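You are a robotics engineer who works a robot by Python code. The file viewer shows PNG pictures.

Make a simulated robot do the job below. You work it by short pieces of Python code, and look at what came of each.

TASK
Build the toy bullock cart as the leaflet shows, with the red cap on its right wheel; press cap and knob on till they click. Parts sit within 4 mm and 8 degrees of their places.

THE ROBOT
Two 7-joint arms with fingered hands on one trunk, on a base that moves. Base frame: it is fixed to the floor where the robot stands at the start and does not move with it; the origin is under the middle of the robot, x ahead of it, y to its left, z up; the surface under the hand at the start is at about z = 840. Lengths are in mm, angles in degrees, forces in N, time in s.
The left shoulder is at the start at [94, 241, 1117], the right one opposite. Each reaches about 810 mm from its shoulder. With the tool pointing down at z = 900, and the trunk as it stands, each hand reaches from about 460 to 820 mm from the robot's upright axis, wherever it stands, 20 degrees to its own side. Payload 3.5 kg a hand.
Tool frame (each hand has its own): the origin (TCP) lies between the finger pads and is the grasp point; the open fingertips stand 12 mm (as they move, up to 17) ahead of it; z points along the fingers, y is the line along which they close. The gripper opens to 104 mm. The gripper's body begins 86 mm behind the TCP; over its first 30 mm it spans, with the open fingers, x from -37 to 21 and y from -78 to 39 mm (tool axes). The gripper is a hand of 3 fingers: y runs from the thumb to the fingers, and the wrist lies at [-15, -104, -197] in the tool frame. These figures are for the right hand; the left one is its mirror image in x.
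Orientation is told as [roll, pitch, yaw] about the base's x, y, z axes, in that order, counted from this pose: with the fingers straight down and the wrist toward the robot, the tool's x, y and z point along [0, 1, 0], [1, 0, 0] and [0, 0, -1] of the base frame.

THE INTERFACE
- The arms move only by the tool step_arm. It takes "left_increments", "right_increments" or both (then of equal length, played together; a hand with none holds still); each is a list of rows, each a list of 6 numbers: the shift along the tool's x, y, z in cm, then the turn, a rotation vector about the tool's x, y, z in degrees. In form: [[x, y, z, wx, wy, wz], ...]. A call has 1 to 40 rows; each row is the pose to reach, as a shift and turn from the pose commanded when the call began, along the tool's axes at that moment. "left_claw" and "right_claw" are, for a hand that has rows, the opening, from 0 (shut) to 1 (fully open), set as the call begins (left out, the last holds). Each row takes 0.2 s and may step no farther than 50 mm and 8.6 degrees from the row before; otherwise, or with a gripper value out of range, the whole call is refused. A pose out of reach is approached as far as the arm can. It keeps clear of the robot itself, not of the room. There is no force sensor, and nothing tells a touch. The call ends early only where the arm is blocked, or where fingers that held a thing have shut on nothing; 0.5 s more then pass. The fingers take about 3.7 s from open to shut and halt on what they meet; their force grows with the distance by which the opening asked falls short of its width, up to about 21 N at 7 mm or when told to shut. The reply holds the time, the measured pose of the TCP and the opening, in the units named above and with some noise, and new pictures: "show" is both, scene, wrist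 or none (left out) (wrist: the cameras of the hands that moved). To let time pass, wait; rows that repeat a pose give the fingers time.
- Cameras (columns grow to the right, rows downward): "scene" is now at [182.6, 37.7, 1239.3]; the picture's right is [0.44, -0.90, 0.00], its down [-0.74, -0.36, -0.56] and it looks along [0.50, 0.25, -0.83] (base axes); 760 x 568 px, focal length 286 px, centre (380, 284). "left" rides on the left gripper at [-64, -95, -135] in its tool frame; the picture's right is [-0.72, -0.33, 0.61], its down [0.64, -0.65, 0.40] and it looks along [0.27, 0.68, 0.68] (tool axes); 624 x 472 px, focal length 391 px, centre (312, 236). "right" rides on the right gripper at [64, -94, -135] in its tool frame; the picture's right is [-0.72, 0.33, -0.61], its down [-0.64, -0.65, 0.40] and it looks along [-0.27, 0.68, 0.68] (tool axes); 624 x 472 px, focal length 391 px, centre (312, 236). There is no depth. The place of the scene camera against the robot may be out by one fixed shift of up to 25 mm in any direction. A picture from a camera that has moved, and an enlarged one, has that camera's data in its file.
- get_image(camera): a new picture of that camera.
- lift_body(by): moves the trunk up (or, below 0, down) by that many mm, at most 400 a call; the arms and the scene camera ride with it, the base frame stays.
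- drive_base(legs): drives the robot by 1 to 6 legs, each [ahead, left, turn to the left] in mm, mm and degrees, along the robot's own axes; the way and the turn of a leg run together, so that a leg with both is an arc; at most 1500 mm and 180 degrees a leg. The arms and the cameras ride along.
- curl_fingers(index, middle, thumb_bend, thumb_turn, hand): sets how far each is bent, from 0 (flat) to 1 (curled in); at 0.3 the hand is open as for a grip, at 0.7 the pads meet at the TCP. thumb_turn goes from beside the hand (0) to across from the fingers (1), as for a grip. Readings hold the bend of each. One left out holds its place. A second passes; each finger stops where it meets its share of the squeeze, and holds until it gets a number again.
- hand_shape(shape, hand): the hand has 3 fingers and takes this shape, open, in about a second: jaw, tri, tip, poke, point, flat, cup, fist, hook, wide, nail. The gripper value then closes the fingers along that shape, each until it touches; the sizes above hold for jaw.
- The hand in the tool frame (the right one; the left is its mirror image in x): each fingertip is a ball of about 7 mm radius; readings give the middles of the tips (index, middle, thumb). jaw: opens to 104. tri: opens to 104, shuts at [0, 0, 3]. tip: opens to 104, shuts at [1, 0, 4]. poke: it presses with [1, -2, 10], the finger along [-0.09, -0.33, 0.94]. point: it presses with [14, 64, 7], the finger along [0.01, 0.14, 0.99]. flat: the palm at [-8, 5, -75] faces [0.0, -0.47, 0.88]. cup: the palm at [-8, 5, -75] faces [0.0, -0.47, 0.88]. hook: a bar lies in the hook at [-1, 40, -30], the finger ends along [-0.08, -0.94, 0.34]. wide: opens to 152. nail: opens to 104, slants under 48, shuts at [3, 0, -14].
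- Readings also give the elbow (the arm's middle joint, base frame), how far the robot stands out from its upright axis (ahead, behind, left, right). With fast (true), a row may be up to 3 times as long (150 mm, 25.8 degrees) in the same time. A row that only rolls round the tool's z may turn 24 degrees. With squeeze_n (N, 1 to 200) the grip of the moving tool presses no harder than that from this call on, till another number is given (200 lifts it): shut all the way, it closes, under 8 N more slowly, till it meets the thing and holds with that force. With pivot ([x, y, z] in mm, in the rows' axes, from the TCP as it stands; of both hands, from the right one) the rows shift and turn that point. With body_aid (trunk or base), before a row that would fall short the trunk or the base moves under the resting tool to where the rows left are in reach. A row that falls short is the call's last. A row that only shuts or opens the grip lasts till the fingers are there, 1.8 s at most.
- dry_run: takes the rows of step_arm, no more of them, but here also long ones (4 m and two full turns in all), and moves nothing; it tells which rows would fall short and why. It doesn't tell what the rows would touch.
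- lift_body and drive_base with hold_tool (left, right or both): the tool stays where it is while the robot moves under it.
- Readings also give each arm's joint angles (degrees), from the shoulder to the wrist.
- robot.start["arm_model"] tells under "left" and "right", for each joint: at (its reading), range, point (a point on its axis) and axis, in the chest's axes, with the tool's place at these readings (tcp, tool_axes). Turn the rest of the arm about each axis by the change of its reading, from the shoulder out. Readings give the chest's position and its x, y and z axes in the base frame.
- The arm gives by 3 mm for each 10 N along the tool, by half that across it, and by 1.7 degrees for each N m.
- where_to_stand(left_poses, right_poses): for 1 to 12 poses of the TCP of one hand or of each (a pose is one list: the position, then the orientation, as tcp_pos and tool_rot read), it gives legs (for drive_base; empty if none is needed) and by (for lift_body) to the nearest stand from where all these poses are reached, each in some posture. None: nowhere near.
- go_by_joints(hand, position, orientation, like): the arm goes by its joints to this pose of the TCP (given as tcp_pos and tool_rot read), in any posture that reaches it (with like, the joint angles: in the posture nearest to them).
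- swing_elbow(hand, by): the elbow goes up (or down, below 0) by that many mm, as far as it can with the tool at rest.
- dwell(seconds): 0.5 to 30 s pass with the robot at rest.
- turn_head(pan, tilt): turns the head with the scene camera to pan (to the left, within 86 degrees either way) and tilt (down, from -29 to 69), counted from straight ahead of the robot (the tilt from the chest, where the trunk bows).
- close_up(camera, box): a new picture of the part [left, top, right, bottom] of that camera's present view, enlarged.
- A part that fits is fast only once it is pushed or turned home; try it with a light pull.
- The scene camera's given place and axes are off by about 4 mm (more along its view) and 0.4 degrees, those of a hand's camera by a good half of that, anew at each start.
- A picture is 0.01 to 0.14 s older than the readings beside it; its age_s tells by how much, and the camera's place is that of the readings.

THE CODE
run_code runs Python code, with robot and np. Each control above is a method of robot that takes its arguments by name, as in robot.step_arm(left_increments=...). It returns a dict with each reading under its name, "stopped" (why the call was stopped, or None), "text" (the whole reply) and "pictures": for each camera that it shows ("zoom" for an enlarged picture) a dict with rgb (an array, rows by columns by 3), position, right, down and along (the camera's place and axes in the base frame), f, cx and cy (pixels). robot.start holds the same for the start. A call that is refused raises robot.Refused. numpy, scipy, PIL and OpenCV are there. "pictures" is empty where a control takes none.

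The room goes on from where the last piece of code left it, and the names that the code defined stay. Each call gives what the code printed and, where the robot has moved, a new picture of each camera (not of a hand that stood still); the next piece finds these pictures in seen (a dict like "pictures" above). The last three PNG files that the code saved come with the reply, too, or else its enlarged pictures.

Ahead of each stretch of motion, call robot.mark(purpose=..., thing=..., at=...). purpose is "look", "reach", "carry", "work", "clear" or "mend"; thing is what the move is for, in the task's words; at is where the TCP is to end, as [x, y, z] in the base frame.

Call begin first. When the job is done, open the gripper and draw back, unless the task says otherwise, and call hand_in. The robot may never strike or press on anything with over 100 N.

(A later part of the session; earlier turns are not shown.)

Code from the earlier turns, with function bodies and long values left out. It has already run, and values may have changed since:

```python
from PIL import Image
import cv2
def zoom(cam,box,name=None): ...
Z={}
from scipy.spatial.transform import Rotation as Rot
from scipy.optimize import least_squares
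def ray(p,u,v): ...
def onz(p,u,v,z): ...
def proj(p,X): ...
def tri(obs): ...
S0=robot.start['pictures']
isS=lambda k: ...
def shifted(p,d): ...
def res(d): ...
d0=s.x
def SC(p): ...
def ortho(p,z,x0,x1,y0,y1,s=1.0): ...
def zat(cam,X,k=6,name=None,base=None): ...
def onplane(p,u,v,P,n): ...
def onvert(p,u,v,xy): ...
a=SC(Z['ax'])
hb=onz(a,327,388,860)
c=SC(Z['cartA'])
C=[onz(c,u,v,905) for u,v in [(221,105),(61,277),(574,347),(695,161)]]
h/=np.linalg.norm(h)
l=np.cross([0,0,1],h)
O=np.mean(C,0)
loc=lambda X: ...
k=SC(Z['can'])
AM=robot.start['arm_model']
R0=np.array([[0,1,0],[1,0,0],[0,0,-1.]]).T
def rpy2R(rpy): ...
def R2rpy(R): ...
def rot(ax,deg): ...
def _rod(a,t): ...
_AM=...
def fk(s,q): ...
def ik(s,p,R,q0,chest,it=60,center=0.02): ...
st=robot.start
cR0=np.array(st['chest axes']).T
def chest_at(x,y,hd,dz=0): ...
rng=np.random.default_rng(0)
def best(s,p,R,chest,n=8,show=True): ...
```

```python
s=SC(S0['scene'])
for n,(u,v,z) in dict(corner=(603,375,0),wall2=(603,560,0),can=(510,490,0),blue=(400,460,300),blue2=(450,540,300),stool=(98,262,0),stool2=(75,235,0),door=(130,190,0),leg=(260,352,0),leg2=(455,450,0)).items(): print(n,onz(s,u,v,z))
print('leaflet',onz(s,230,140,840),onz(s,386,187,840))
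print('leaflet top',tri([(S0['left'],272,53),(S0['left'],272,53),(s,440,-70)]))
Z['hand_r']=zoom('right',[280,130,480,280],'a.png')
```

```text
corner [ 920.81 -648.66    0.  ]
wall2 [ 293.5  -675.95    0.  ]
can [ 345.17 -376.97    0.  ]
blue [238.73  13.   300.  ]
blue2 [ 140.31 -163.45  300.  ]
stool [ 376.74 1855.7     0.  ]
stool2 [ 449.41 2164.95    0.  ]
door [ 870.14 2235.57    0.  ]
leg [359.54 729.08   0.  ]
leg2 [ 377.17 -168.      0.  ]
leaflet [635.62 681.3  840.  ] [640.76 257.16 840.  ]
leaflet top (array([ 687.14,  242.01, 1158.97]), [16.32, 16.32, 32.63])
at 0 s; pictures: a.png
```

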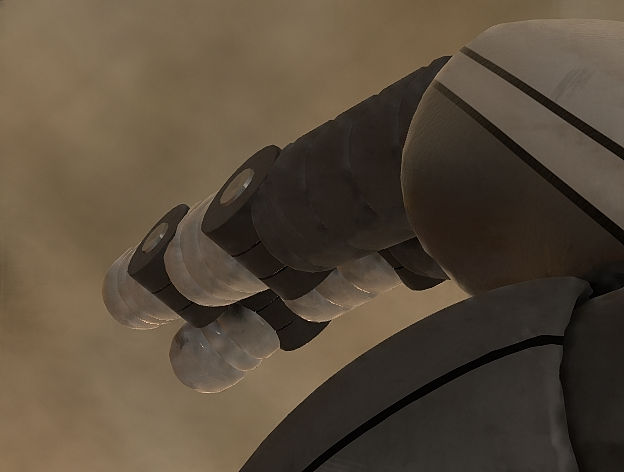

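```python
import time
def Rdown(yaw): return rpy2R([0,0,yaw])
W=lambda x,y,z: np.r_[(O+x*h+y*l)[:2],z]
Rax=rot([0,0,1],-25)@rot([1,0,0],-70)@R0
print(Rax)
Rh=rot([0,0,1],15.8)@rot([0,1,0],-90)@Rdown(90); print(Rh)
poses=[('axpick','left',[508,16,905],Rax),
('axins','left',W(-7,130,880),rot(h,-20)@Rdown(-74)),
('axins','left',W(-7,130,880),rot(h,20)@Rdown(-74)),
('whpick','right',[574,156,856],Rdown(60)),
('whput','right',W(-7,-90,880),Rh),
('cappick','right',[596,-114,858],Rdown(60)),
('b2','right',[470,-105,900],Rdown(120)),
('b2put','right',W(150,46,900),Rdown(16)),
('yoke','right',[590,0,856],Rdown(0)),
('yokeput','right',W(191,0,916),Rdown(106)),
('pink','right',W(-47,0,930),Rdown(75)),
]
for stand in [(-100,170,0),(-60,200,0)]:
    print(stand)
    for n,s_,p,R in poses:
        print(' ',n,R[:,2]); best(s_,p,R,chest_at(*stand),n=5)
```

```text
[[ 0.14  0.91 -0.4 ]
 [ 0.31 -0.42 -0.85]
 [-0.94  0.   -0.34]]
[[-0.   -0.27  0.96]
 [ 0.    0.96  0.27]
 [-1.    0.   -0.  ]]
(-100, 170, 0)
  axpick [-0.4  -0.85 -0.34]
    left margin 25 [  95.    2. -116.   47.   22.   31.  147.] elbow [ 291.  393. 1066.] wrist [494. 233. 958.]
    left margin 21 [ 69.  -2. -49.  47. 103. -44.   8.] elbow [256. 379. 968.] wrist [494. 233. 958.]
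    left margin 1 [  68.   -3.  -45.   47.  -81.   46. -171.] elbow [253. 375. 965.] wrist [494. 233. 958.]
  axins [-0.33 -0.09 -0.94]
    left none
  axins [ 0.33  0.09 -0.94]
    left margin 58 [ 88.  57. -76.  72. -70.  57. 105.] elbow [ 178.  647. 1077.] wrist [ 455.  607. 1070.]
    left margin 47 [ 72.  52. -48.  72.  94. -68. -73.] elbow [ 179.  634. 1032.] wrist [ 455.  607. 1070.]
  whpick [ 0.  0. -1.]
    right margin 28 [ 85.   5. -62.  43.  77. -63. -31.] elbow [ 287.  -72. 1043.] wrist [ 535.   58. 1053.]
    right margin 23 [ 87.   6. -66.  43. -99.  61. 149.] elbow [ 288.  -74. 1049.] wrist [ 535.   58. 1053.]
  whput [ 0.96  0.27 -0.  ]
    right margin 10 [ 48. -13. -88.  84. -46. -41. -11.] elbow [161.  28. 884.] wrist [162. 307. 895.]
  cappick [ 0.  0. -1.]
    right none
  b2 [ 0.  0. -1.]
    right margin 17 [101.  35. -92.  47. -54.  98.  74.] elbow [ 257. -218. 1110.] wrist [ 535. -188. 1097.]
    right margin 12 [  94.   34.  -76.   47.  115. -103. -103.] elbow [ 257. -216. 1089.] wrist [ 535. -188. 1097.]
    right margin 6 [112.  -7. 122.  47.  77. 109.  27.] elbow [ 293.  -59. 1154.] wrist [ 535. -188. 1097.]
  b2put [ 0.  0. -1.]
    right margin 3 [ 96. -20. -84.  48.  51. -70.  56.] elbow [ 266.   59. 1091.] wrist [ 401.  304. 1097.]
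  yoke [ 0.  0. -1.]
    right margin 45 [ 82.  27. -68.  73.  44. -70.  45.] elbow [ 262. -181. 1030.] wrist [ 486.  -15. 1053.]
  yokeput [ 0.  0. -1.]
    right margin 6 [ 99. -17. -79.  22. -67.  78. 110.] elbow [ 272.   47. 1110.] wrist [ 507.  199. 1113.]
    right margin 5 [ 96. -18. -64.  22.  97. -81. -70.] elbow [ 271.   49. 1103.] wrist [ 507.  199. 1113.]
  pink [ 0.  0. -1.]
    right none
(-60, 200, 0)
  axpick [-0.4  -0.85 -0.34]
    left margin 23 [ 65.   0. -54.  61.  94. -38.  21.] elbow [284. 418. 948.] wrist [494. 233. 958.]
    left margin 22 [ 101.    0. -125.   61. -128.  -24.  -55.] elbow [ 334.  419. 1094.] wrist [494. 233. 958.]
    left margin 13 [  66.    1.  -56.   61.  -84.   37. -159.] elbow [286. 420. 951.] wrist [494. 233. 958.]
  axins [-0.33 -0.09 -0.94]
    left none
  axins [ 0.33  0.09 -0.94]
    left margin 54 [ 73.  61. -58.  88. -84.  59. 118.] elbow [ 189.  691. 1048.] wrist [ 455.  607. 1070.]
    left margin 52 [ 68.  59. -50.  88.  93. -63. -62.] elbow [ 189.  687. 1034.] wrist [ 455.  607. 1070.]
  whpick [ 0.  0. -1.]
    right margin 41 [ 80.  18. -63.  67.  75. -64. -20.] elbow [ 312. -109. 1021.] wrist [ 535.   58. 1053.]
    right margin 16 [  72.   12.  -45.   67. -118.   74.  156.] elbow [303. -84. 987.] wrist [ 535.   58. 1053.]
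  whput [ 0.96  0.27 -0.  ]
    right margin 15 [ 43.  -8. -90.  96. -47. -46. -16.] elbow [183.  30. 863.] wrist [162. 307. 895.]
  cappick [ 0.  0. -1.]
    right margin 42 [ 83.  38. -59.  47.  97. -73. -59.] elbow [ 277. -207. 1049.] wrist [ 557. -212. 1055.]
  b2 [ 0.  0. -1.]
    right margin 20 [102.  47. -95.  63. -52.  95.  77.] elbow [ 261. -240. 1116.] wrist [ 535. -188. 1097.]
    right margin 14 [  93.   46.  -77.   63.  118. -101.  -99.] elbow [ 260. -239. 1087.] wrist [ 535. -188. 1097.]
    right margin 10 [118.  -8. 126.  63.  69. 105.  15.] elbow [ 328.  -20. 1182.] wrist [ 535. -188. 1097.]
  b2put [ 0.  0. -1.]
    right margin 14 [ 96.  -9. -87.  72.  50. -77.  68.] elbow [ 325.   35. 1090.] wrist [ 401.  304. 1097.]
  yoke [ 0.  0. -1.]
    right margin 43 [ 80.  37. -68.  88.  44. -72.  50.] elbow [ 276. -199. 1028.] wrist [ 486.  -15. 1053.]
    right margin 40 [ 100.   38.  -98.   88. -124.   59. -118.] elbow [ 287. -206. 1102.] wrist [ 485.  -15. 1053.]
  yokeput [ 0.  0. -1.]
    right margin 23 [ 91.   0. -70.  60.  99. -77. -50.] elbow [ 331.  -14. 1069.] wrist [ 507.  199. 1113.]
    right margin 0 [ 128.  -13. -147.   60. -164.  -53.  -90.] elbow [ 304.   42. 1225.] wrist [ 507.  199. 1113.]
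  pink [ 0.  0. -1.]
    right none
at 0 s; pictures: none, as the robot has not moved
```

```python
for i in range(4):
    r=robot.get_image(camera='left'); p=r['pictures']['left']
    print({k:v for k,v in r.items() if k not in('pictures','text')}, p['position'],np.array(p['along'])*100)
for i in range(2):
    p=robot.get_image(camera='scene')['pictures']['scene'];print(p['position'],np.array(p['along'])*100)
def mosaic(cam,k=3,box=None):
    p=robot.get_image(camera=cam)['pictures'][cam];H,Wd=p['rgb'].shape[:2]
    x0,y0,x1,y1=box if box is not None else (0,0,Wd,H)
    x0=max(0,int(x0));y0=max(0,int(y0));x1=min(Wd,int(x1));y1=min(H,int(y1))
    q={a:p[a] for a in('position','right','down','along')};q['f']=p['f']*k;q['cx']=(p['cx']-x0)*k;q['cy']=(p['cy']-y0)*k;q['cam']=cam
    out=np.zeros(((y1-y0)*k,(x1-x0)*k,3),np.uint8);w=Wd/k;hh=H/k
    nx=max(1,int(np.ceil((x1-x0-4)/(w-4))));ny=max(1,int(np.ceil((y1-y0-4)/(hh-4))))
    for a in (np.linspace(x0,x1-w,nx) if nx>1 else [min(x0,Wd-w)]):
        for b in (np.linspace(y0,y1-hh,ny) if ny>1 else [min(y0,H-hh)]):
            z=robot.close_up(camera=cam,box=[float(a),float(b),float(a+w),float(b+hh)])['pictures']['zoom']
            sc=q['f']/z['f'];M=np.array([[sc,0,q['cx']-sc*z['cx']],[0,sc,q['cy']-sc*z['cy']]])
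            im=cv2.warpAffine(z['rgb'],M,out.shape[1::-1],flags=cv2.INTER_CUBIC,borderMode=cv2.BORDER_REPLICATE)
            mk=cv2.warpAffine(np.full(z['rgb'].shape[:2],255,np.uint8),M,out.shape[1::-1])>100
            out[mk]=im[mk]
    q['rgb']=out;return q
t=time.time()
V={}
V['s0']=mosaic('scene',4,[80,60,630,440]);V['l0']=mosaic('left',3);V['r0']=mosaic('right',3,[0,0,320,472]);print(time.time()-t)
Image.fromarray(V['s0']['rgb']).save('a.png')
```

```text
{'stopped': None, 'taken': ''} [ 328.4  239.1 1295.8] [ 68.46  26.87 -67.76]
{'stopped': None, 'taken': ''} [ 328.4  239.1 1295.8] [ 68.46  26.87 -67.76]
{'stopped': None, 'taken': ''} [ 328.4  239.1 1295.8] [ 68.46  26.87 -67.76]
{'stopped': None, 'taken': ''} [ 328.4  239.1 1295.8] [ 68.46  26.87 -67.76]
[ 182.6   37.7 1239.3] [ 50.34  24.65 -82.82]
[ 182.6   37.7 1239.3] [ 50.34  24.65 -82.82]
25.374398231506348
at 0 s; pictures: none, as the robot has not moved
```

```python
robot.mark(purpose='reach',thing='wheel with axle',at=[508,16,905])
r=robot.drive_base(legs=[[-30,240,0]]);print(r['text'])
r=robot.turn_head(pan=0,tilt=56);print(r['text']);last=r
```

```text
time_s: 2.1
left_tcp_pos: [391.5, 542.7, 1161.3]
left_tool_rot: [0.0, -0.1, -0.1]
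left_finger_gap: 103.9
left_shape: jaw
left_bend: [0.3, 0.3, 0.3, 0.97]
left_fingertips: [[-5.8, 58.2, 3.3], [11.2, 59.2, 4.5], [-0.2, -59.3, 1.7]]
left_joint angles: [109.0, 62.4, -41.5, 120.5, 88.9, -115.2, 52.1]
left_elbow: [217.2, 739.3, 1159.7]
right_tcp_pos: [535.4, 129.8, 1156.8]
right_tool_rot: [0.0, -0.1, 0.0]
right_finger_gap: 103.8
right_shape: jaw
right_bend: [0.3, 0.3, 0.3, 0.97]
right_fingertips: [[6.1, 58.1, 3.0], [-11.1, 59.5, 3.3], [0.2, -59.5, 2.5]]
right_joint angles: [107.7, 18.6, -49.7, 89.7, 57.0, -115.2, 52.7]
right_elbow: [352.5, -77.2, 1163.7]
trunk travel left (down, up): [-215.0, 539.0]
robot x, y, heading: [-31.1, 241.9, -0.4]
stands out: [641.0, 240.0, 575.0, 390.0]
chest position: [45.1, 240.9, 1120.5]
chest axes: [[0.9786, -0.0014, -0.2056], [0.0013, 1.0, -0.0002], [0.2056, 0.0, 0.9786]]
head pan, tilt: [26.1, 55.9]
time_s: 3.4
left_tcp_pos: [391.7, 542.9, 1161.3]
left_tool_rot: [0.0, -0.1, -0.1]
left_finger_gap: 103.9
left_shape: jaw
left_bend: [0.3, 0.3, 0.3, 0.97]
left_fingertips: [[-5.8, 58.2, 3.3], [11.2, 59.2, 4.5], [-0.2, -59.3, 1.7]]
left_joint angles: [109.0, 62.4, -41.5, 120.5, 88.9, -115.2, 52.1]
left_elbow: [216.6, 739.2, 1157.3]
right_tcp_pos: [535.4, 130.0, 1156.7]
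right_tool_rot: [0.0, -0.1, -0.1]
right_finger_gap: 103.8
right_shape: jaw
right_bend: [0.3, 0.3, 0.3, 0.97]
right_fingertips: [[6.1, 58.1, 3.0], [-11.1, 59.5, 3.3], [0.2, -59.5, 2.5]]
right_joint angles: [107.7, 18.6, -49.7, 89.7, 57.0, -115.2, 52.7]
right_elbow: [353.1, -73.6, 1164.9]
trunk travel left (down, up): [-215.0, 539.0]
robot x, y, heading: [-31.2, 242.4, -0.4]
stands out: [641.0, 240.0, 575.0, 390.0]
chest position: [45.1, 241.2, 1120.5]
chest axes: [[0.9786, -0.0014, -0.2058], [0.0014, 1.0, 0.0], [0.2058, -0.0003, 0.9786]]
head pan, tilt: [0.1, 55.9]
at 3 s; pictures: scene, right, left
```

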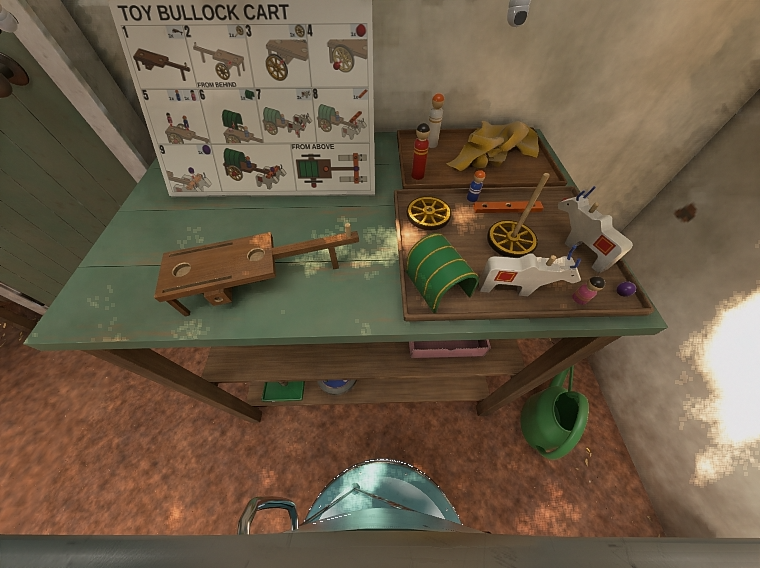

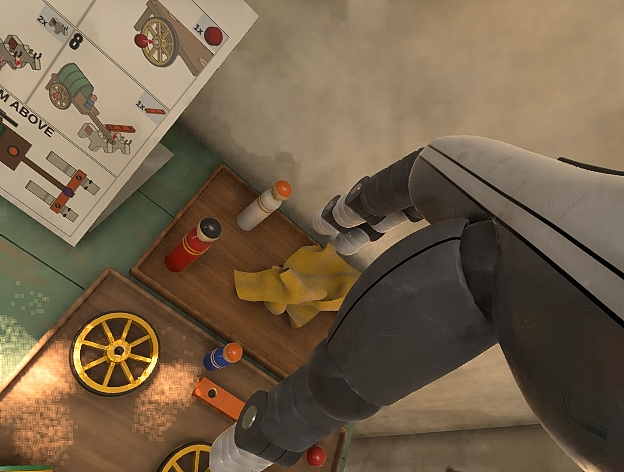

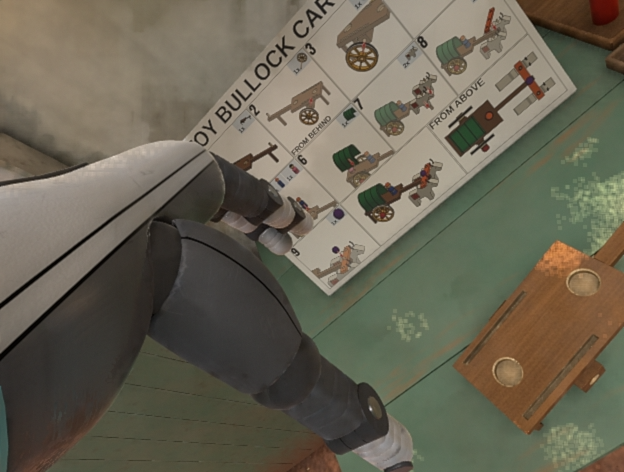

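```python
V['s1']=mosaic('scene',4,[100,0,670,350]);V['l1']=mosaic('left',3,[200,0,624,472]);V['r1']=mosaic('right',3,[0,0,400,472])
sift=cv2.SIFT_create(nfeatures=12000,contrastThreshold=0.015)
def feat(v):
    if 'kp' not in v:
        g=cv2.cvtColor(v['rgb'],cv2.COLOR_RGB2GRAY);g=cv2.createCLAHE(2.0,(8,8)).apply(g)
        k,d=sift.detectAndCompute(g,None);v['kp']=np.array([a.pt for a in k])+0.25
        d=np.sqrt(d/d.sum(1,keepdims=True));v['de']=d.astype(np.float32)
    return v['kp'],v['de']
CAL={'scene':np.r_[d0,0,0,0,0,0,0],'left':np.zeros(9),'right':np.zeros(9)}
def cal(p,cam=None,C=None):
    cam=cam or p['cam'];c=(C or CAL)[cam]
    A=np.array([p['right'],p['down'],p['along']]).T;U,_,Vt=np.linalg.svd(A);A=U@Vt
    q=dict(p);q['position']=np.array(p['position'])+rot([0,0,1],p.get('hd',0))@c[:3]+A@c[3:6]
    A=A@Rot.from_rotvec(np.radians(c[6:9])).as_matrix();q['right'],q['down'],q['along']=A.T;return q
def rays(p,uv):
    d=p['along']+np.outer((uv[:,0]-p['cx'])/p['f'],p['right'])+np.outer((uv[:,1]-p['cy'])/p['f'],p['down']);return d/np.linalg.norm(d,axis=1,keepdims=True)
def pairres(a,b,ua,ub):
    da=rays(a,ua);db=rays(b,ub);n=np.cross(da,db);nn=np.linalg.norm(n,axis=1);t=b['position']-a['position']
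    ta=np.einsum('ij,ij->i',np.cross(t,db),n)/nn**2
    return (n@t)/nn,a['position']+da*ta[:,None]
MT={}
def match(a,b,thr=4):
    ka,da=feat(V[a]);kb,db=feat(V[b]);m=cv2.BFMatcher().knnMatch(da,db,k=2)
    g=np.array([(x.queryIdx,x.trainIdx) for x,y in m if x.distance<0.75*y.distance])
    if len(g)<3:return 0
    ua,ub=ka[g[:,0]],kb[g[:,1]];e,X=pairres(cal(V[a]),cal(V[b]),ua,ub)
    ok=(abs(e)<thr)&(X[:,2]>825)&(X[:,2]<1200)&(X[:,0]>310)&(X[:,0]<930)
    if ok.sum()>=4: MT[a,b]=(ua[ok],ub[ok])
    return ok.sum()
import itertools
for a,b in itertools.combinations(V,2): print(a,b,match(a,b),end='; ')
Image.fromarray(V['s1']['rgb'][::2,::2]).save('a.png')
```

```text
s0 l0 173; s0 r0 4; s0 s1 448; s0 l1 131; s0 r1 62; l0 r0 10; l0 s1 293; l0 l1 220; l0 r1 171; r0 s1 7; r0 l1 0; r0 r1 43; s1 l1 396; s1 r1 142; l1 r1 171;
at 3 s; pictures: a.png
```

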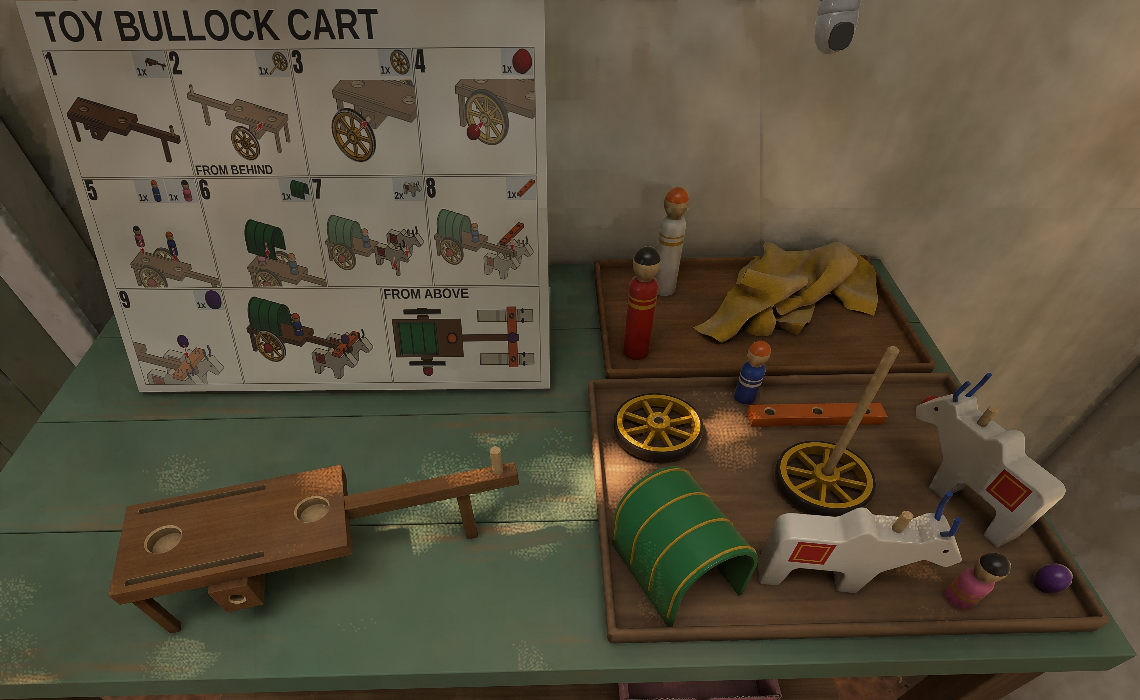

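```python
DV={}
def cv_(k,C=None,D=None):
    q=cal(V[k],C=C);d=(D if D is not None else DV).get(k)
    if d is not None:
        q['position']=q['position']+d[:3];Rr=Rot.from_rotvec(np.radians(d[3:])).as_matrix()
        for a in('right','down','along'):q[a]=Rr@q[a]
    return q
MAN=[]
def tracks():
    par={}
    def f(x):
        while par.setdefault(x,x)!=x: x=par[x]
        return x
    for (a,b),(ua,ub) in MT.items():
        for p,q in zip(ua,ub): par[f((a,*p.round(2)))]=f((b,*q.round(2)))
    G={}
    for x in list(par): G.setdefault(f(x),[]).append(x)
    return [g for g in G.values() if len({x[0] for x in g})==len(g)]+MAN
def bundle(sp=0.25,sr=0.04):
    T=tracks();ks=sorted({x[0] for g in T for x in g});ti=np.array([i for i,g in enumerate(T) for x in g]);vi=np.array([ks.index(x[0]) for g in T for x in g]);uv=np.array([x[1:] for g in T for x in g])
    def un(x):
        C={'scene':x[:9],'left':np.r_[0,0,0,x[9:15]],'right':np.r_[0,0,0,x[15:21]]}
        return C,{k:x[21+6*i:27+6*i] for i,k in enumerate(ks)}
    sig=np.r_[[15]*3,3,3,4,[.4]*3,[2,2,3,.25,.25,.25]*2,([sp]*3+[sr]*3)*len(ks)]
    wt=np.ones(len(ti))
    def core(x):
        C,D=un(x);o=np.zeros((len(ti),3));d=o.copy()
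        for i,k in enumerate(ks):
            p=cv_(k,C,D);m=vi==i;o[m]=p['position'];d[m]=rays(p,uv[m])
        M=np.eye(3)-d[:,:,None]*d[:,None,:];A=np.zeros((len(T),3,3));b=np.zeros((len(T),3))
        np.add.at(A,ti,M);np.add.at(b,ti,np.einsum('nij,nj->ni',M,o));X=np.linalg.solve(A+1e-9*np.eye(3),b[:,:,None])[:,:,0]
        e=X[ti]-o;return np.einsum('nij,nj->ni',M,e)/np.linalg.norm(e,axis=1,keepdims=True)/0.0008,X
    def f(x): return np.r_[(core(x)[0]*wt[:,None]).ravel(),x/sig]
    x=np.r_[CAL['scene'],CAL['left'][3:],CAL['right'][3:],np.concatenate([DV.get(k,np.zeros(6)) for k in ks])]
    for sc in (6,2,1,1):
        e=np.linalg.norm(core(x)[0],axis=1);em=np.zeros(len(T));np.maximum.at(em,ti,e);wt=1/(1+(em[ti]/sc)**2)
        s=least_squares(f,x,x_scale=sig,max_nfev=4);x=s.x
    sd=np.sqrt(np.diag(np.linalg.inv(s.jac.T@s.jac)));C,D=un(x);CAL.update(C);DV.update(D)
    e,X=core(x);e=np.linalg.norm(e,axis=1)
    print('tracks',len(T),'median',np.median(e));Cs,_=un(sd)
    for k in C: print(k,C[k],'+-',Cs[k])
    for i,k in enumerate(ks): print(' ',k,D[k],(vi==i).sum(),np.median(e[vi==i]).round(2))
    return X
X=bundle()
m=(X[:,2]<850)&(X[:,2]>828)&(X[:,1]>240)&(X[:,0]<630);print(m.sum(),np.percentile(X[m,2],[25,50,75]))
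```

```text
tracks 1064 median 0.18944058131209585
scene [ -6.05   4.51 -10.44   1.49  -1.5    2.7    0.09  -0.3    0.16] +- [2.19 1.78 3.97 1.13 2.17 3.09 0.11 0.08 0.09]
left [ 0.    0.    0.   -1.22  0.39 -3.53  0.11 -0.01 -0.12] +- [0.   0.   0.   1.51 1.5  2.01 0.1  0.11 0.09]
right [ 0.    0.    0.    0.02  0.42  4.3   0.02 -0.14  0.08] +- [0.   0.   0.   1.5  1.51 2.   0.12 0.11 0.1 ]
  l0 [-0.17 -0.07  0.11 -0.02  0.01  0.  ] 434 0.2
  l1 [ 0.15  0.08 -0.09  0.02 -0.01 -0.  ] 548 0.2
  r0 [ 0.13  0.06  0.03  0.01 -0.02 -0.  ] 59 0.19
  r1 [-0.11 -0.07 -0.05 -0.01  0.02  0.  ] 305 0.26
  s0 [ 0.02  0.04 -0.03  0.01 -0.01 -0.01] 474 0.21
  s1 [-0.02 -0.04  0.02 -0.    0.01  0.01] 762 0.15
18 [841.22 842.64 844.01]
at 3 s; pictures: none, as the robot has not moved
```

```python
def crop(p,X,mm,size=(760,568),gain=1.0):
    if isinstance(p,str): key=p;p=cv_(p)
    else: key=None
    u,v=proj(p,X);dist=(np.array(X)-p['position'])@p['along'];sc=size[0]/(mm*p['f']/dist)
    q={a:p[a] for a in('position','right','down','along')};q['f']=p['f']*sc;q['cx']=size[0]/2+(p['cx']-u)*sc;q['cy']=size[1]/2+(p['cy']-v)*sc
    M=np.array([[sc,0,q['cx']-sc*p['cx']+0.5*sc-0.5],[0,sc,q['cy']-sc*p['cy']+0.5*sc-0.5]])
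    im=cv2.warpAffine(p['rgb'],M,size,flags=cv2.INTER_CUBIC)
    q['rgb']=np.clip(im*gain,0,255).astype(np.uint8);q['key']=key;q['sc']=sc;q['off']=(q['cx']-sc*p['cx'],q['cy']-sc*p['cy']);return q
def src(q,u,v): return (q['key'],(u-q['off'][0])/q['sc'],(v-q['off'][1])/q['sc'])
def triS(g): return tri([(cv_(k),u,v) for k,u,v in g])
def draw(q,lines=(),pts=(),col=(0,255,255)):
    im=q['rgb'].copy()
    for L in lines:
        uv=proj(q,L)-0.5;cv2.polylines(im,[(uv*16).round().astype(np.int32)],False,col,1,cv2.LINE_AA,4)
    for P in pts:
        u,v=proj(q,P)-0.5;cv2.drawMarker(im,(int(round(u)),int(round(v))),col,cv2.MARKER_CROSS,7,1)
    return im
def save(name,*ims,cols=2):
    ims=[i['rgb'] if isinstance(i,dict) else i for i in ims];cols=min(cols,len(ims))
    while len(ims)%cols: ims.append(np.zeros_like(ims[0]))
    Image.fromarray(np.vstack([np.hstack(ims[i:i+cols]) for i in range(0,len(ims),cols)])).save(name)
A=crop('s0',W(0,0,895),220,(1100,700),1.5);B=crop('s1',W(0,-10,895),210,(1100,700),1.5);Cc=crop('l1',W(0,0,900),210,(1000,1000),1.5)
save('a.png',A);save('b.png',B);save('c.png',Cc)
```

```text
at 3 s; pictures: a.png, b.png, c.png
```

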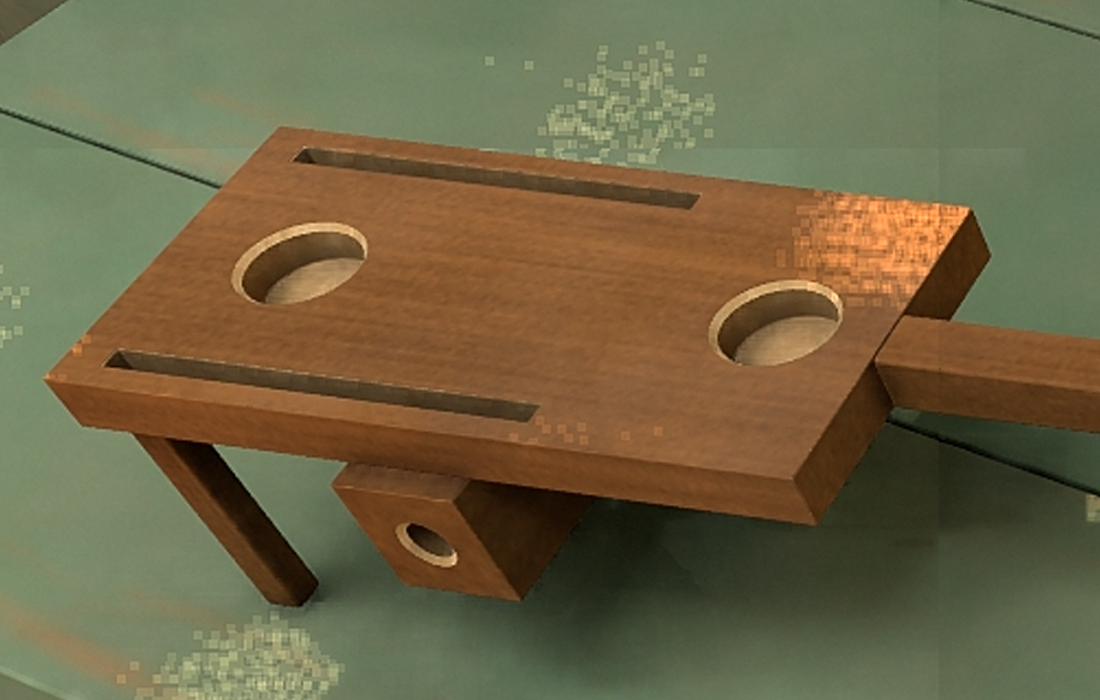

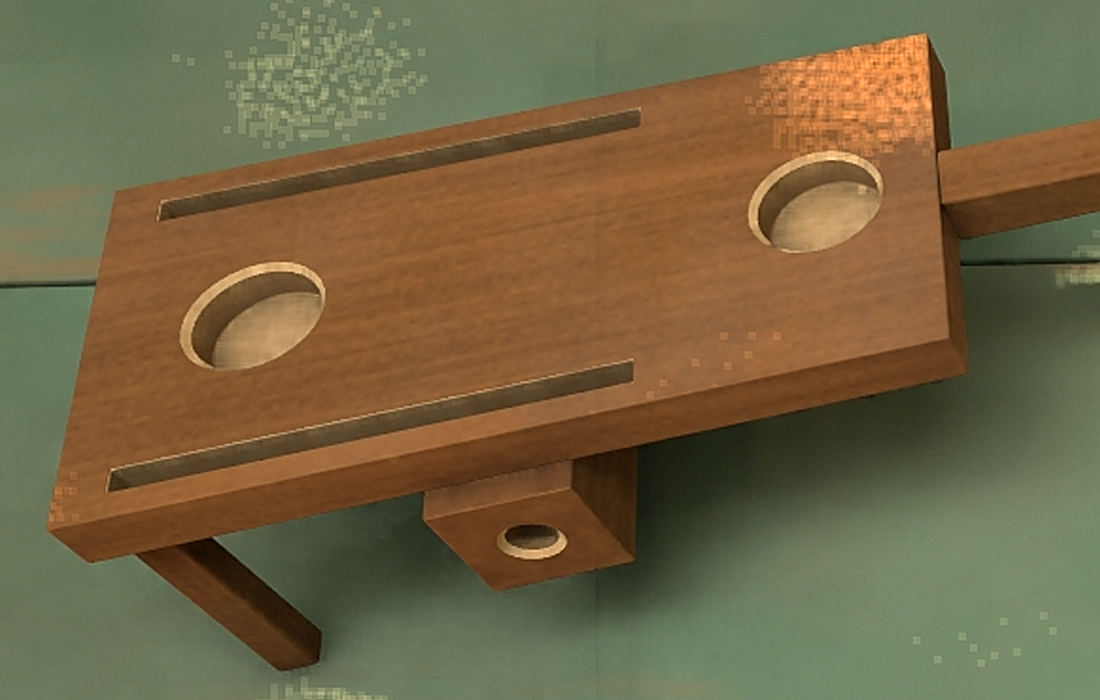

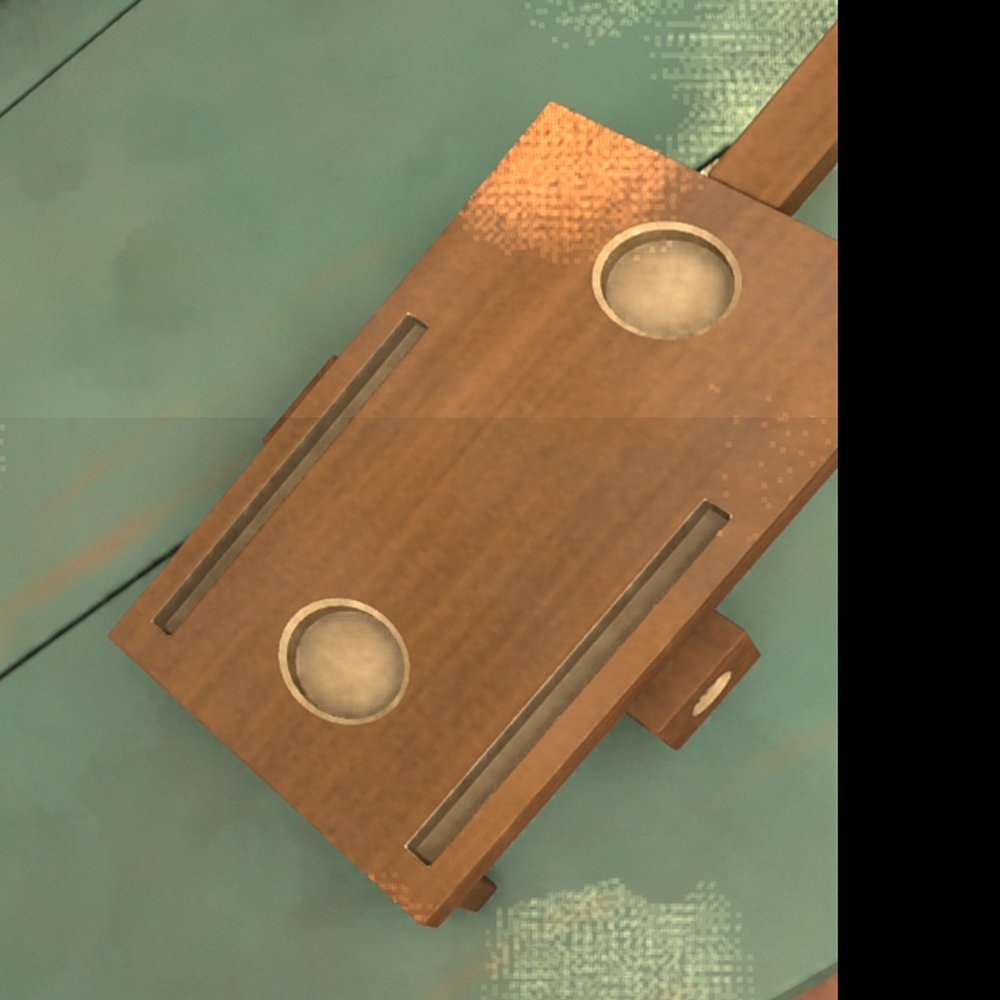

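```python
CP={}
def addp(n,*o): CP[n]=[src(q,u,v) for q,u,v in o]
addp('RL',(A,278,126),(B,116,191),(Cc,108,636))
addp('RR',(A,44,379),(B,47,529),(Cc,421,924))
addp('FL',(A,971,208),(B,927,33),(Cc,551,101))
addp('FR',(A,793,477),(B,949,339))
addp('FRb',(A,815,525),(B,968,372))
addp('sLRo',(A,304,147),(B,160,201),(Cc,151,620))
addp('sLRi',(A,292,162),(B,157,221),(Cc,169,636))
addp('sLFo',(A,701,194),(B,641,107),(Cc,409,312))
addp('sLFi',(A,691,210),(B,641,126),(Cc,429,326))
addp('sRRi',(A,119,348),(B,110,468),(Cc,405,847))
addp('sRRo',(A,103,367),(B,106,493),(Cc,428,867))
addp('sRFi',(A,541,404),(B,634,359),(Cc,707,498))
addp('sRFo',(A,528,422),(B,634,381),(Cc,732,515))
addp('hR',(A,299.5,263),(B,253.5,316),(Cc,344,661))
addp('hF',(A,776.5,323),(B,816,202),(Cc,667,280))
addp('b1',(A,332,488),(B,423,518),(Cc,665,742))
addp('b2',(A,456,502),(B,572,488),(Cc,745,628))
addp('b3',(A,521,600),(B,635,560),(Cc,761,654))
addp('b4',(A,405,585),(B,497,591),(Cc,679,750))
addp('ah',(A,427,544.5),(B,532,541),(Cc,712,693))
addp('pl',(A,904,316),(B,938,152),(Cc,708,175))
addp('pr',(A,875,360),(B,942,206),(Cc,778,209))
addp('foot',(A,300,607),(B,319,662))
def cartfit():
    global O,h,l
    P={n:triS(g) for n,g in CP.items()}
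    hh=sum(P[a][0]-P[b][0] for a,b in [('FL','RL'),('FR','RR'),('sLFo','sLRo'),('sRFo','sRRo'),('hF','hR')]);print('tilt',hh[2]/np.linalg.norm(hh)*57.3);hh[2]=0
    h=hh/np.linalg.norm(hh);l=np.cross([0,0,1],h);O=np.mean([P[k][0] for k in('RL','RR','FL','FR')],0)
    print(O,np.degrees(np.arctan2(l[1],l[0])))
    for n in P: print(n,loc(P[n][0]),P[n][1])
cartfit()
save('a.png',crop('s0',[508,16,980],40,(500,400),1.5),crop('s1',[508,16,980],40,(500,400),1.5),crop('s0',[508,16,860],40,(500,400),1.5),crop('s1',[508,16,860],40,(500,400),1.5))
```

```text
tilt 0.34564853959531944
[412.48 478.59 909.1 ] 15.172768233724634
RL [-76.89  39.44 908.85] [0.08, 0.17, 0.11]
RR [-77.01 -39.49 908.49] [0.04, 0.02, 0.03]
FL [ 76.96  39.72 909.6 ] [0.15, 0.23, 0.1]
FR [ 76.93 -39.67 909.47] [0.35, 0.35]
FRb [ 77.18 -40.23 898.87] [0.17, 0.17]
sLRo [-67.87  34.32 908.87] [0.17, 0.18, 0.19]
sLRi [-67.84  29.41 908.65] [0.13, 0.22, 0.1]
sLFo [ 21.24  34.11 909.6 ] [0.18, 0.17, 0.06]
sLFi [ 21.13  29.38 909.11] [0.02, 0.17, 0.16]
sRRi [-67.82 -29.36 908.99] [0.16, 0.13, 0.15]
sRRo [-67.91 -34.42 908.66] [0.08, 0.14, 0.09]
sRFi [ 21.28 -29.65 909.64] [0.03, 0.04, 0.02]
sRFo [ 21.13 -34.37 909.28] [0.09, 0.12, 0.05]
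hR [-47.2   -0.32 909.26] [0.06, 0.04, 0.06]
hF [ 54.37  -0.26 909.71] [0.1, 0.08, 0.05]
b1 [-20.09 -46.49 897.12] [0.57, 0.83, 1.11]
b2 [  5.6  -45.33 896.76] [0.01, 0.33, 0.33]
b3 [  5.62 -45.65 871.17] [0.1, 0.11, 0.08]
b4 [-19.64 -45.81 870.94] [0.09, 0.08, 0.02]
ah [ -7.22 -45.91 884.17] [0.07, 0.02, 0.09]
pl [ 77.48   6.61 909.39] [0.03, 0.09, 0.11]
pr [ 77.51  -6.87 909.28] [0.5, 0.35, 0.15]
foot [-66.59 -34.02 844.28] [0.04, 0.04]
at 3 s; pictures: a.png
```

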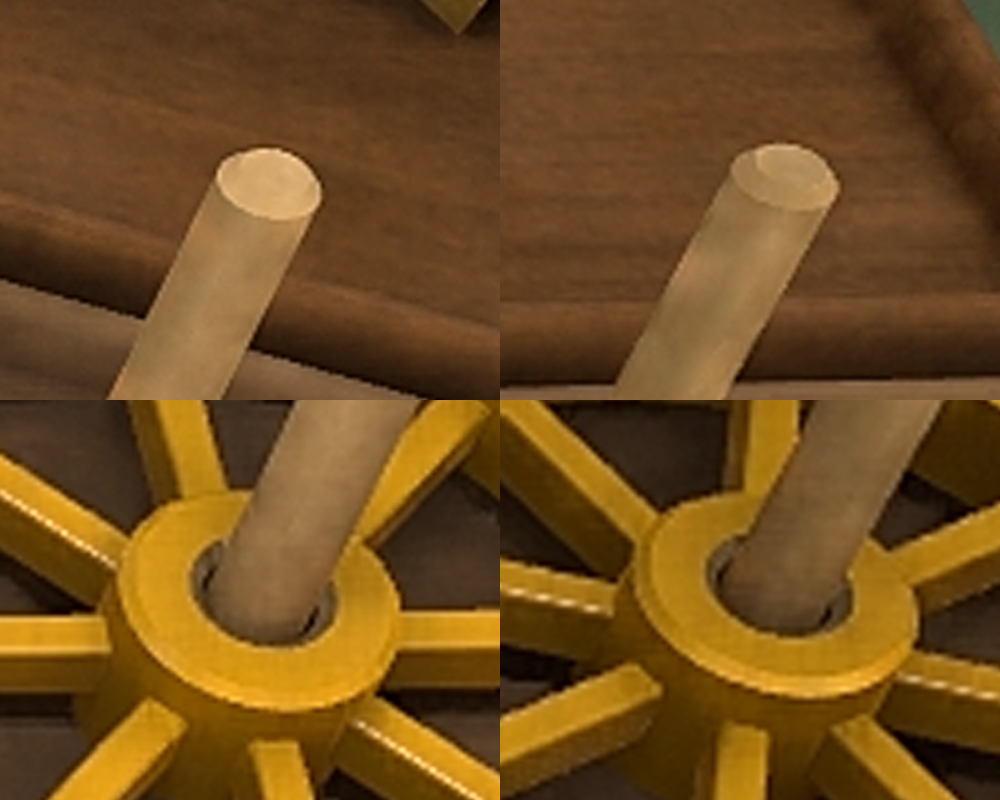

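```python
q1,q2,q3,q4=crop('s0',[508,16,980],40,(500,400)),crop('s1',[508,16,980],40,(500,400)),crop('s0',[508,16,860],40,(500,400)),crop('s1',[508,16,860],40,(500,400))
AXT=[src(q1,269,185),src(q2,284.5,178)];AXB=[src(q3,264,192),src(q4,280,188)]
print(triS(AXT),triS(AXB))
from scipy.ndimage import gaussian_filter1d
CMD={}
def meas(s,r=None):
    r=r or last; return np.array(r[s+'_tcp_pos'],float),rpy2R(r[s+'_tool_rot'])
def sync(*ss):
    for s in ss or('left','right'): CMD[s]=meas(s)
sync()
def path(start,wps,v=35,w=7,blend=20,ramp=2.5):
    P=[start]+[(np.array(p,float),R) for p,R in wps];ps=[];qs=[];S=[];s0=0
    for (p0,Ra),(p1,Rb) in zip(P[:-1],P[1:]):
        rv=Rot.from_matrix(Rb@Ra.T).as_rotvec();L=max(np.linalg.norm(p1-p0)/v,np.degrees(np.linalg.norm(rv))/w,1e-3);n=max(2,int(L*100))
        t=np.arange(n)/n;ps.append(p0+np.outer(t,p1-p0));qs.append((Rot.from_rotvec(np.outer(t,rv))*Rot.from_matrix(Ra)).as_quat())
    ps=np.vstack(ps+[P[-1][0]]);qs=np.vstack(qs+[Rot.from_matrix(P[-1][1]).as_quat()])
    for i in range(1,len(qs)):
        if qs[i]@qs[i-1]<0:qs[i]*=-1
    Y=np.hstack([ps,qs]);sg=blend/v*100/2
    if len(wps)>1 and sg>0.5:
        k=min(int(4*sg)+1,len(Y)-1);Y=gaussian_filter1d(np.vstack([2*Y[0]-Y[k:0:-1],Y,2*Y[-1]-Y[-2:-k-2:-1]]),sg,axis=0,mode='nearest')[k:-k]
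    L=len(Y)/100
    for n in range(1,400):
        sp=np.minimum(1,np.minimum(np.arange(n)+1,np.arange(n)[::-1]+1)/(ramp+0.5))
        if sp.sum()>=L:break
    u=np.cumsum(sp)/sp.sum()*(len(Y)-1)
    Yi=np.stack([np.interp(u,np.arange(len(Y)),Y[:,j]) for j in range(7)],1)
    return [(y[:3],Rot.from_quat(y[3:]).as_matrix()) for y in Yi]
def torows(start,seq):
    p0,Ra=start;return [[float(a) for a in np.r_[Ra.T@(p-p0)/10,Rot.from_matrix(Ra.T@R).as_rotvec(degrees=True)]] for p,R in seq]
def status(s):
    p,R=meas(s);pc,Rc=CMD[s]
    print(s,p,last[s+'_tool_rot'],'err',p-pc,Rot.from_matrix(R@Rc.T).as_rotvec(degrees=True),'gap',last[s+'_finger_gap'],'\n    q',last[s+'_joint angles'],'elbow',last[s+'_elbow'],'tips',last[s+'_fingertips'])
def play(seqs,claw={},**kw):
    global last
    n=max(len(q) for q in seqs.values());seqs={s:q+[q[-1]]*(n-len(q)) for s,q in seqs.items()}
    for i in range(0,n,40):
        a=dict(kw)
        for s,q in seqs.items():
            a[s+'_increments']=torows(CMD[s],q[i:i+40])
            if i==0 and claw.get(s) is not None:a[s+'_claw']=float(claw[s])
        last=robot.step_arm(**a)
        for s,q in seqs.items():CMD[s]=q[i:i+40][-1]
        if last['stopped']:
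            print('STOPPED',last['stopped']);print(last['text'][:600]);break
    for s in seqs:status(s)
    if last['stopped']: sync(*seqs)
    return not last['stopped']
def go(s,wps,gap=None,v=35,w=7,blend=20,ramp=2.5,hold=0,**kw):
    q=path(CMD[s],wps,v,w,blend,ramp);return play({s:q+[q[-1]]*hold},{s:None if gap is None else gap/104},**kw)
def grip(s,gap,n=1,**kw): return play({s:[CMD[s]]*n},{s:gap/104},**kw)
def chest(): return np.array(last['chest position']),np.array(last['chest axes']).T
def dry(s,wps,**kw):
    q=path(CMD[s],wps,**kw)
    if len(q)>40:q=[q[int(i)] for i in np.linspace(0,len(q)-1,40)]
    print(len(q),'rows:',robot.dry_run(**{s+'_increments':torows(CMD[s],q)})['text'])
def sim(s,wps,every=4,q0=None,start=None,ch=None):
    qq=np.array(last[s+'_joint angles']) if q0 is None else q0;seq=path(start or CMD[s],wps)
    for i,(p,R) in enumerate(seq):
        qq,e,m,Ps=ik(s,p,R,qq,ch or chest(),it=9)
        if i%every==0 or i==len(seq)-1: print(i,p.round(0),qq.round(0),'e%.1f m%.0f'%(e,m),'elb',Ps[3].round(0),'wr',Ps[5].round(0))
    return qq
Rax=rot([0,0,1],-22)@rot([1,0,0],-68)@R0;pax=np.array([506.5,15,916.]);pre=pax-50*Rax[:,2]+[0,0,30]
wps=[(pre+[-10,90,80],Rax),(pre,Rax)]
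sim('left',wps,2);dry('left',wps)
```

```text
(array([506.23,  15.35, 983.2 ]), [0.03, 0.03]) (array([506.04,  15.46, 863.52]), [0.07, 0.07])
0 [ 395.  532. 1158.] [ 116.   65.  -51.  121.   92. -109.   54.] e0.0 m6 elb [ 205.  745. 1169.] wr [ 292.  555. 1355.]
2 [ 411.  480. 1143.] [118.  64. -60. 121.  95. -96.  60.] e0.0 m19 elb [ 212.  740. 1175.] wr [ 316.  537. 1337.]
4 [ 431.  416. 1124.] [115.  60. -64. 120.  95. -83.  65.] e0.0 m24 elb [ 233.  729. 1167.] wr [ 346.  514. 1307.]
6 [ 450.  353. 1105.] [108.  54. -66. 118.  93. -71.  69.] e0.0 m26 elb [ 260.  711. 1149.] wr [ 379.  488. 1269.]
8 [ 470.  290. 1087.] [100.  47. -66. 114.  89. -59.  71.] e0.0 m30 elb [ 289.  686. 1121.] wr [ 412.  456. 1224.]
10 [ 490.  227. 1068.] [ 92.  39. -66. 107.  87. -48.  70.] e0.0 m37 elb [ 315.  650. 1084.] wr [ 446.  419. 1174.]
12 [ 509.  163. 1049.] [ 84.  28. -65.  97.  88. -38.  62.] e0.0 m47 elb [ 334.  600. 1041.] wr [ 479.  374. 1119.]
14 [ 518.  109. 1010.] [ 79.  18. -66.  88.  86. -34.  57.] e0.0 m41 elb [ 341.  551. 1012.] wr [ 492.  323. 1070.]
16 [523.  67. 972.] [ 76.  10. -67.  79.  84. -31.  53.] e0.0 m33 elb [341. 510. 994.] wr [ 497.  280. 1032.]
17 [524.  58. 965.] [ 75.   9. -67.  77.  84. -30.  51.] e0.0 m32 elb [340. 500. 990.] wr [ 498.  272. 1025.]
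18 rows: every row is in reach
left fingertips at the last pose, as now bent (base frame): [[577.0, 32.0, 969.0], [579.0, 36.0, 953.0], [469.0, 79.0, 964.0]]
at 3 s; pictures: scene
```

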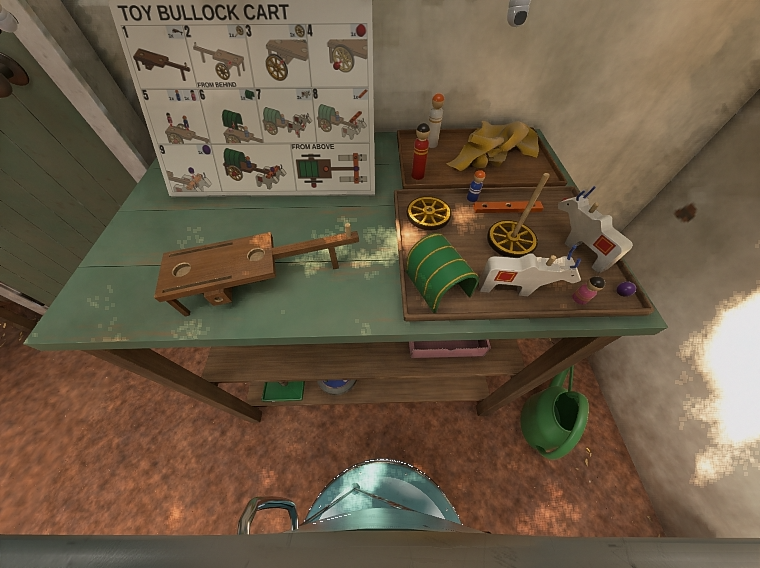

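```python
robot.mark(purpose='reach',thing='wheel with axle',at=[506,15,916])
go('left',[(pre+[-5,50,55],Rax)],gap=42)
```

```text
left [ 519.3  105.9 1019.5] [-68.1, 0.2, -22.1] err [ 0.43 -2.08 -0.23] [-0.02  0.22 -0.1 ] gap 41.6 
    q [73.2, 13.9, -55.2, 87.1, 79.8, -42.5, 55.8] elbow [331.0, 532.6, 987.1] tips [[-6.6, 28.3, 3.6], [11.4, 28.2, 4.4], [0.2, -29.0, 3.0]]
at 7 s; pictures: scene, left
```

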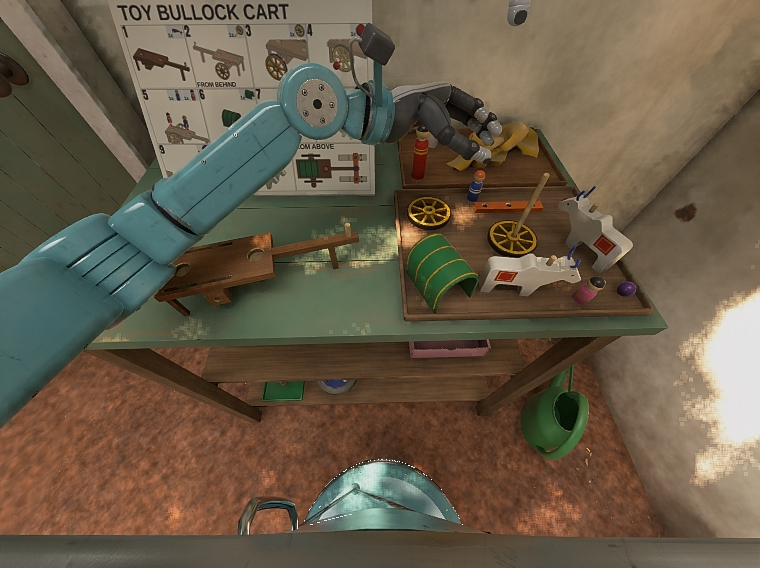

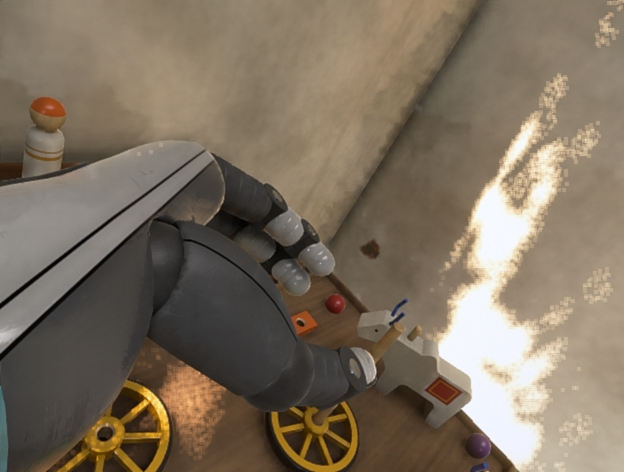

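```python
CT={}
for s_ in('left','right'):
    p,R=meas(s_,robot.start);c=S0[s_];CT[s_]=(R.T@(c['position']-p),R.T@np.array([c['right'],c['down'],c['along']]).T);print(CT[s_][0])
def toolof(c,s):
    A=np.array([c['right'],c['down'],c['along']]).T;R=A@CT[s][1].T;U,_,Vt=np.linalg.svd(R);R=U@Vt;return c['position']-R@CT[s][0],R
def now(s): return toolof(robot.get_image(camera=s)['pictures'][s],s)
p,R=now('left');print(p,R2rpy(R),CMD['left'][0]);p,R=now('right');print(p,R2rpy(R))
V['l2']=mosaic('left',3,[0,80,520,472]);V['s2']=mosaic('scene',4,[250,0,670,330]);print(V['s2']['position'],V['s1']['position'])
for a in ['s0','s1','l0','r0','r1']: print(a,match(a,'l2'),end=';')
print(match('s1','s2'))
save('a.png',V['l2']['rgb'][400:,100:]);save('b.png',V['s2']['rgb'][:800,:1100])
```

```text
[ -64.    -92.67 -134.36]
[  64.5   -93.56 -135.96]
[ 519.11  107.92 1021.05] [-68.2    0.21 -22.09] [ 518.87  107.98 1019.73]
[ 535.58  130.93 1156.4 ] [-0.   -0.22 -0.1 ]
[ 162.   241.2 1238.9] [ 161.9  241.3 1239.3]
s0 3;s1 13;l0 18;r0 2;r1 9;480
at 7 s; pictures: a.png, b.png
```

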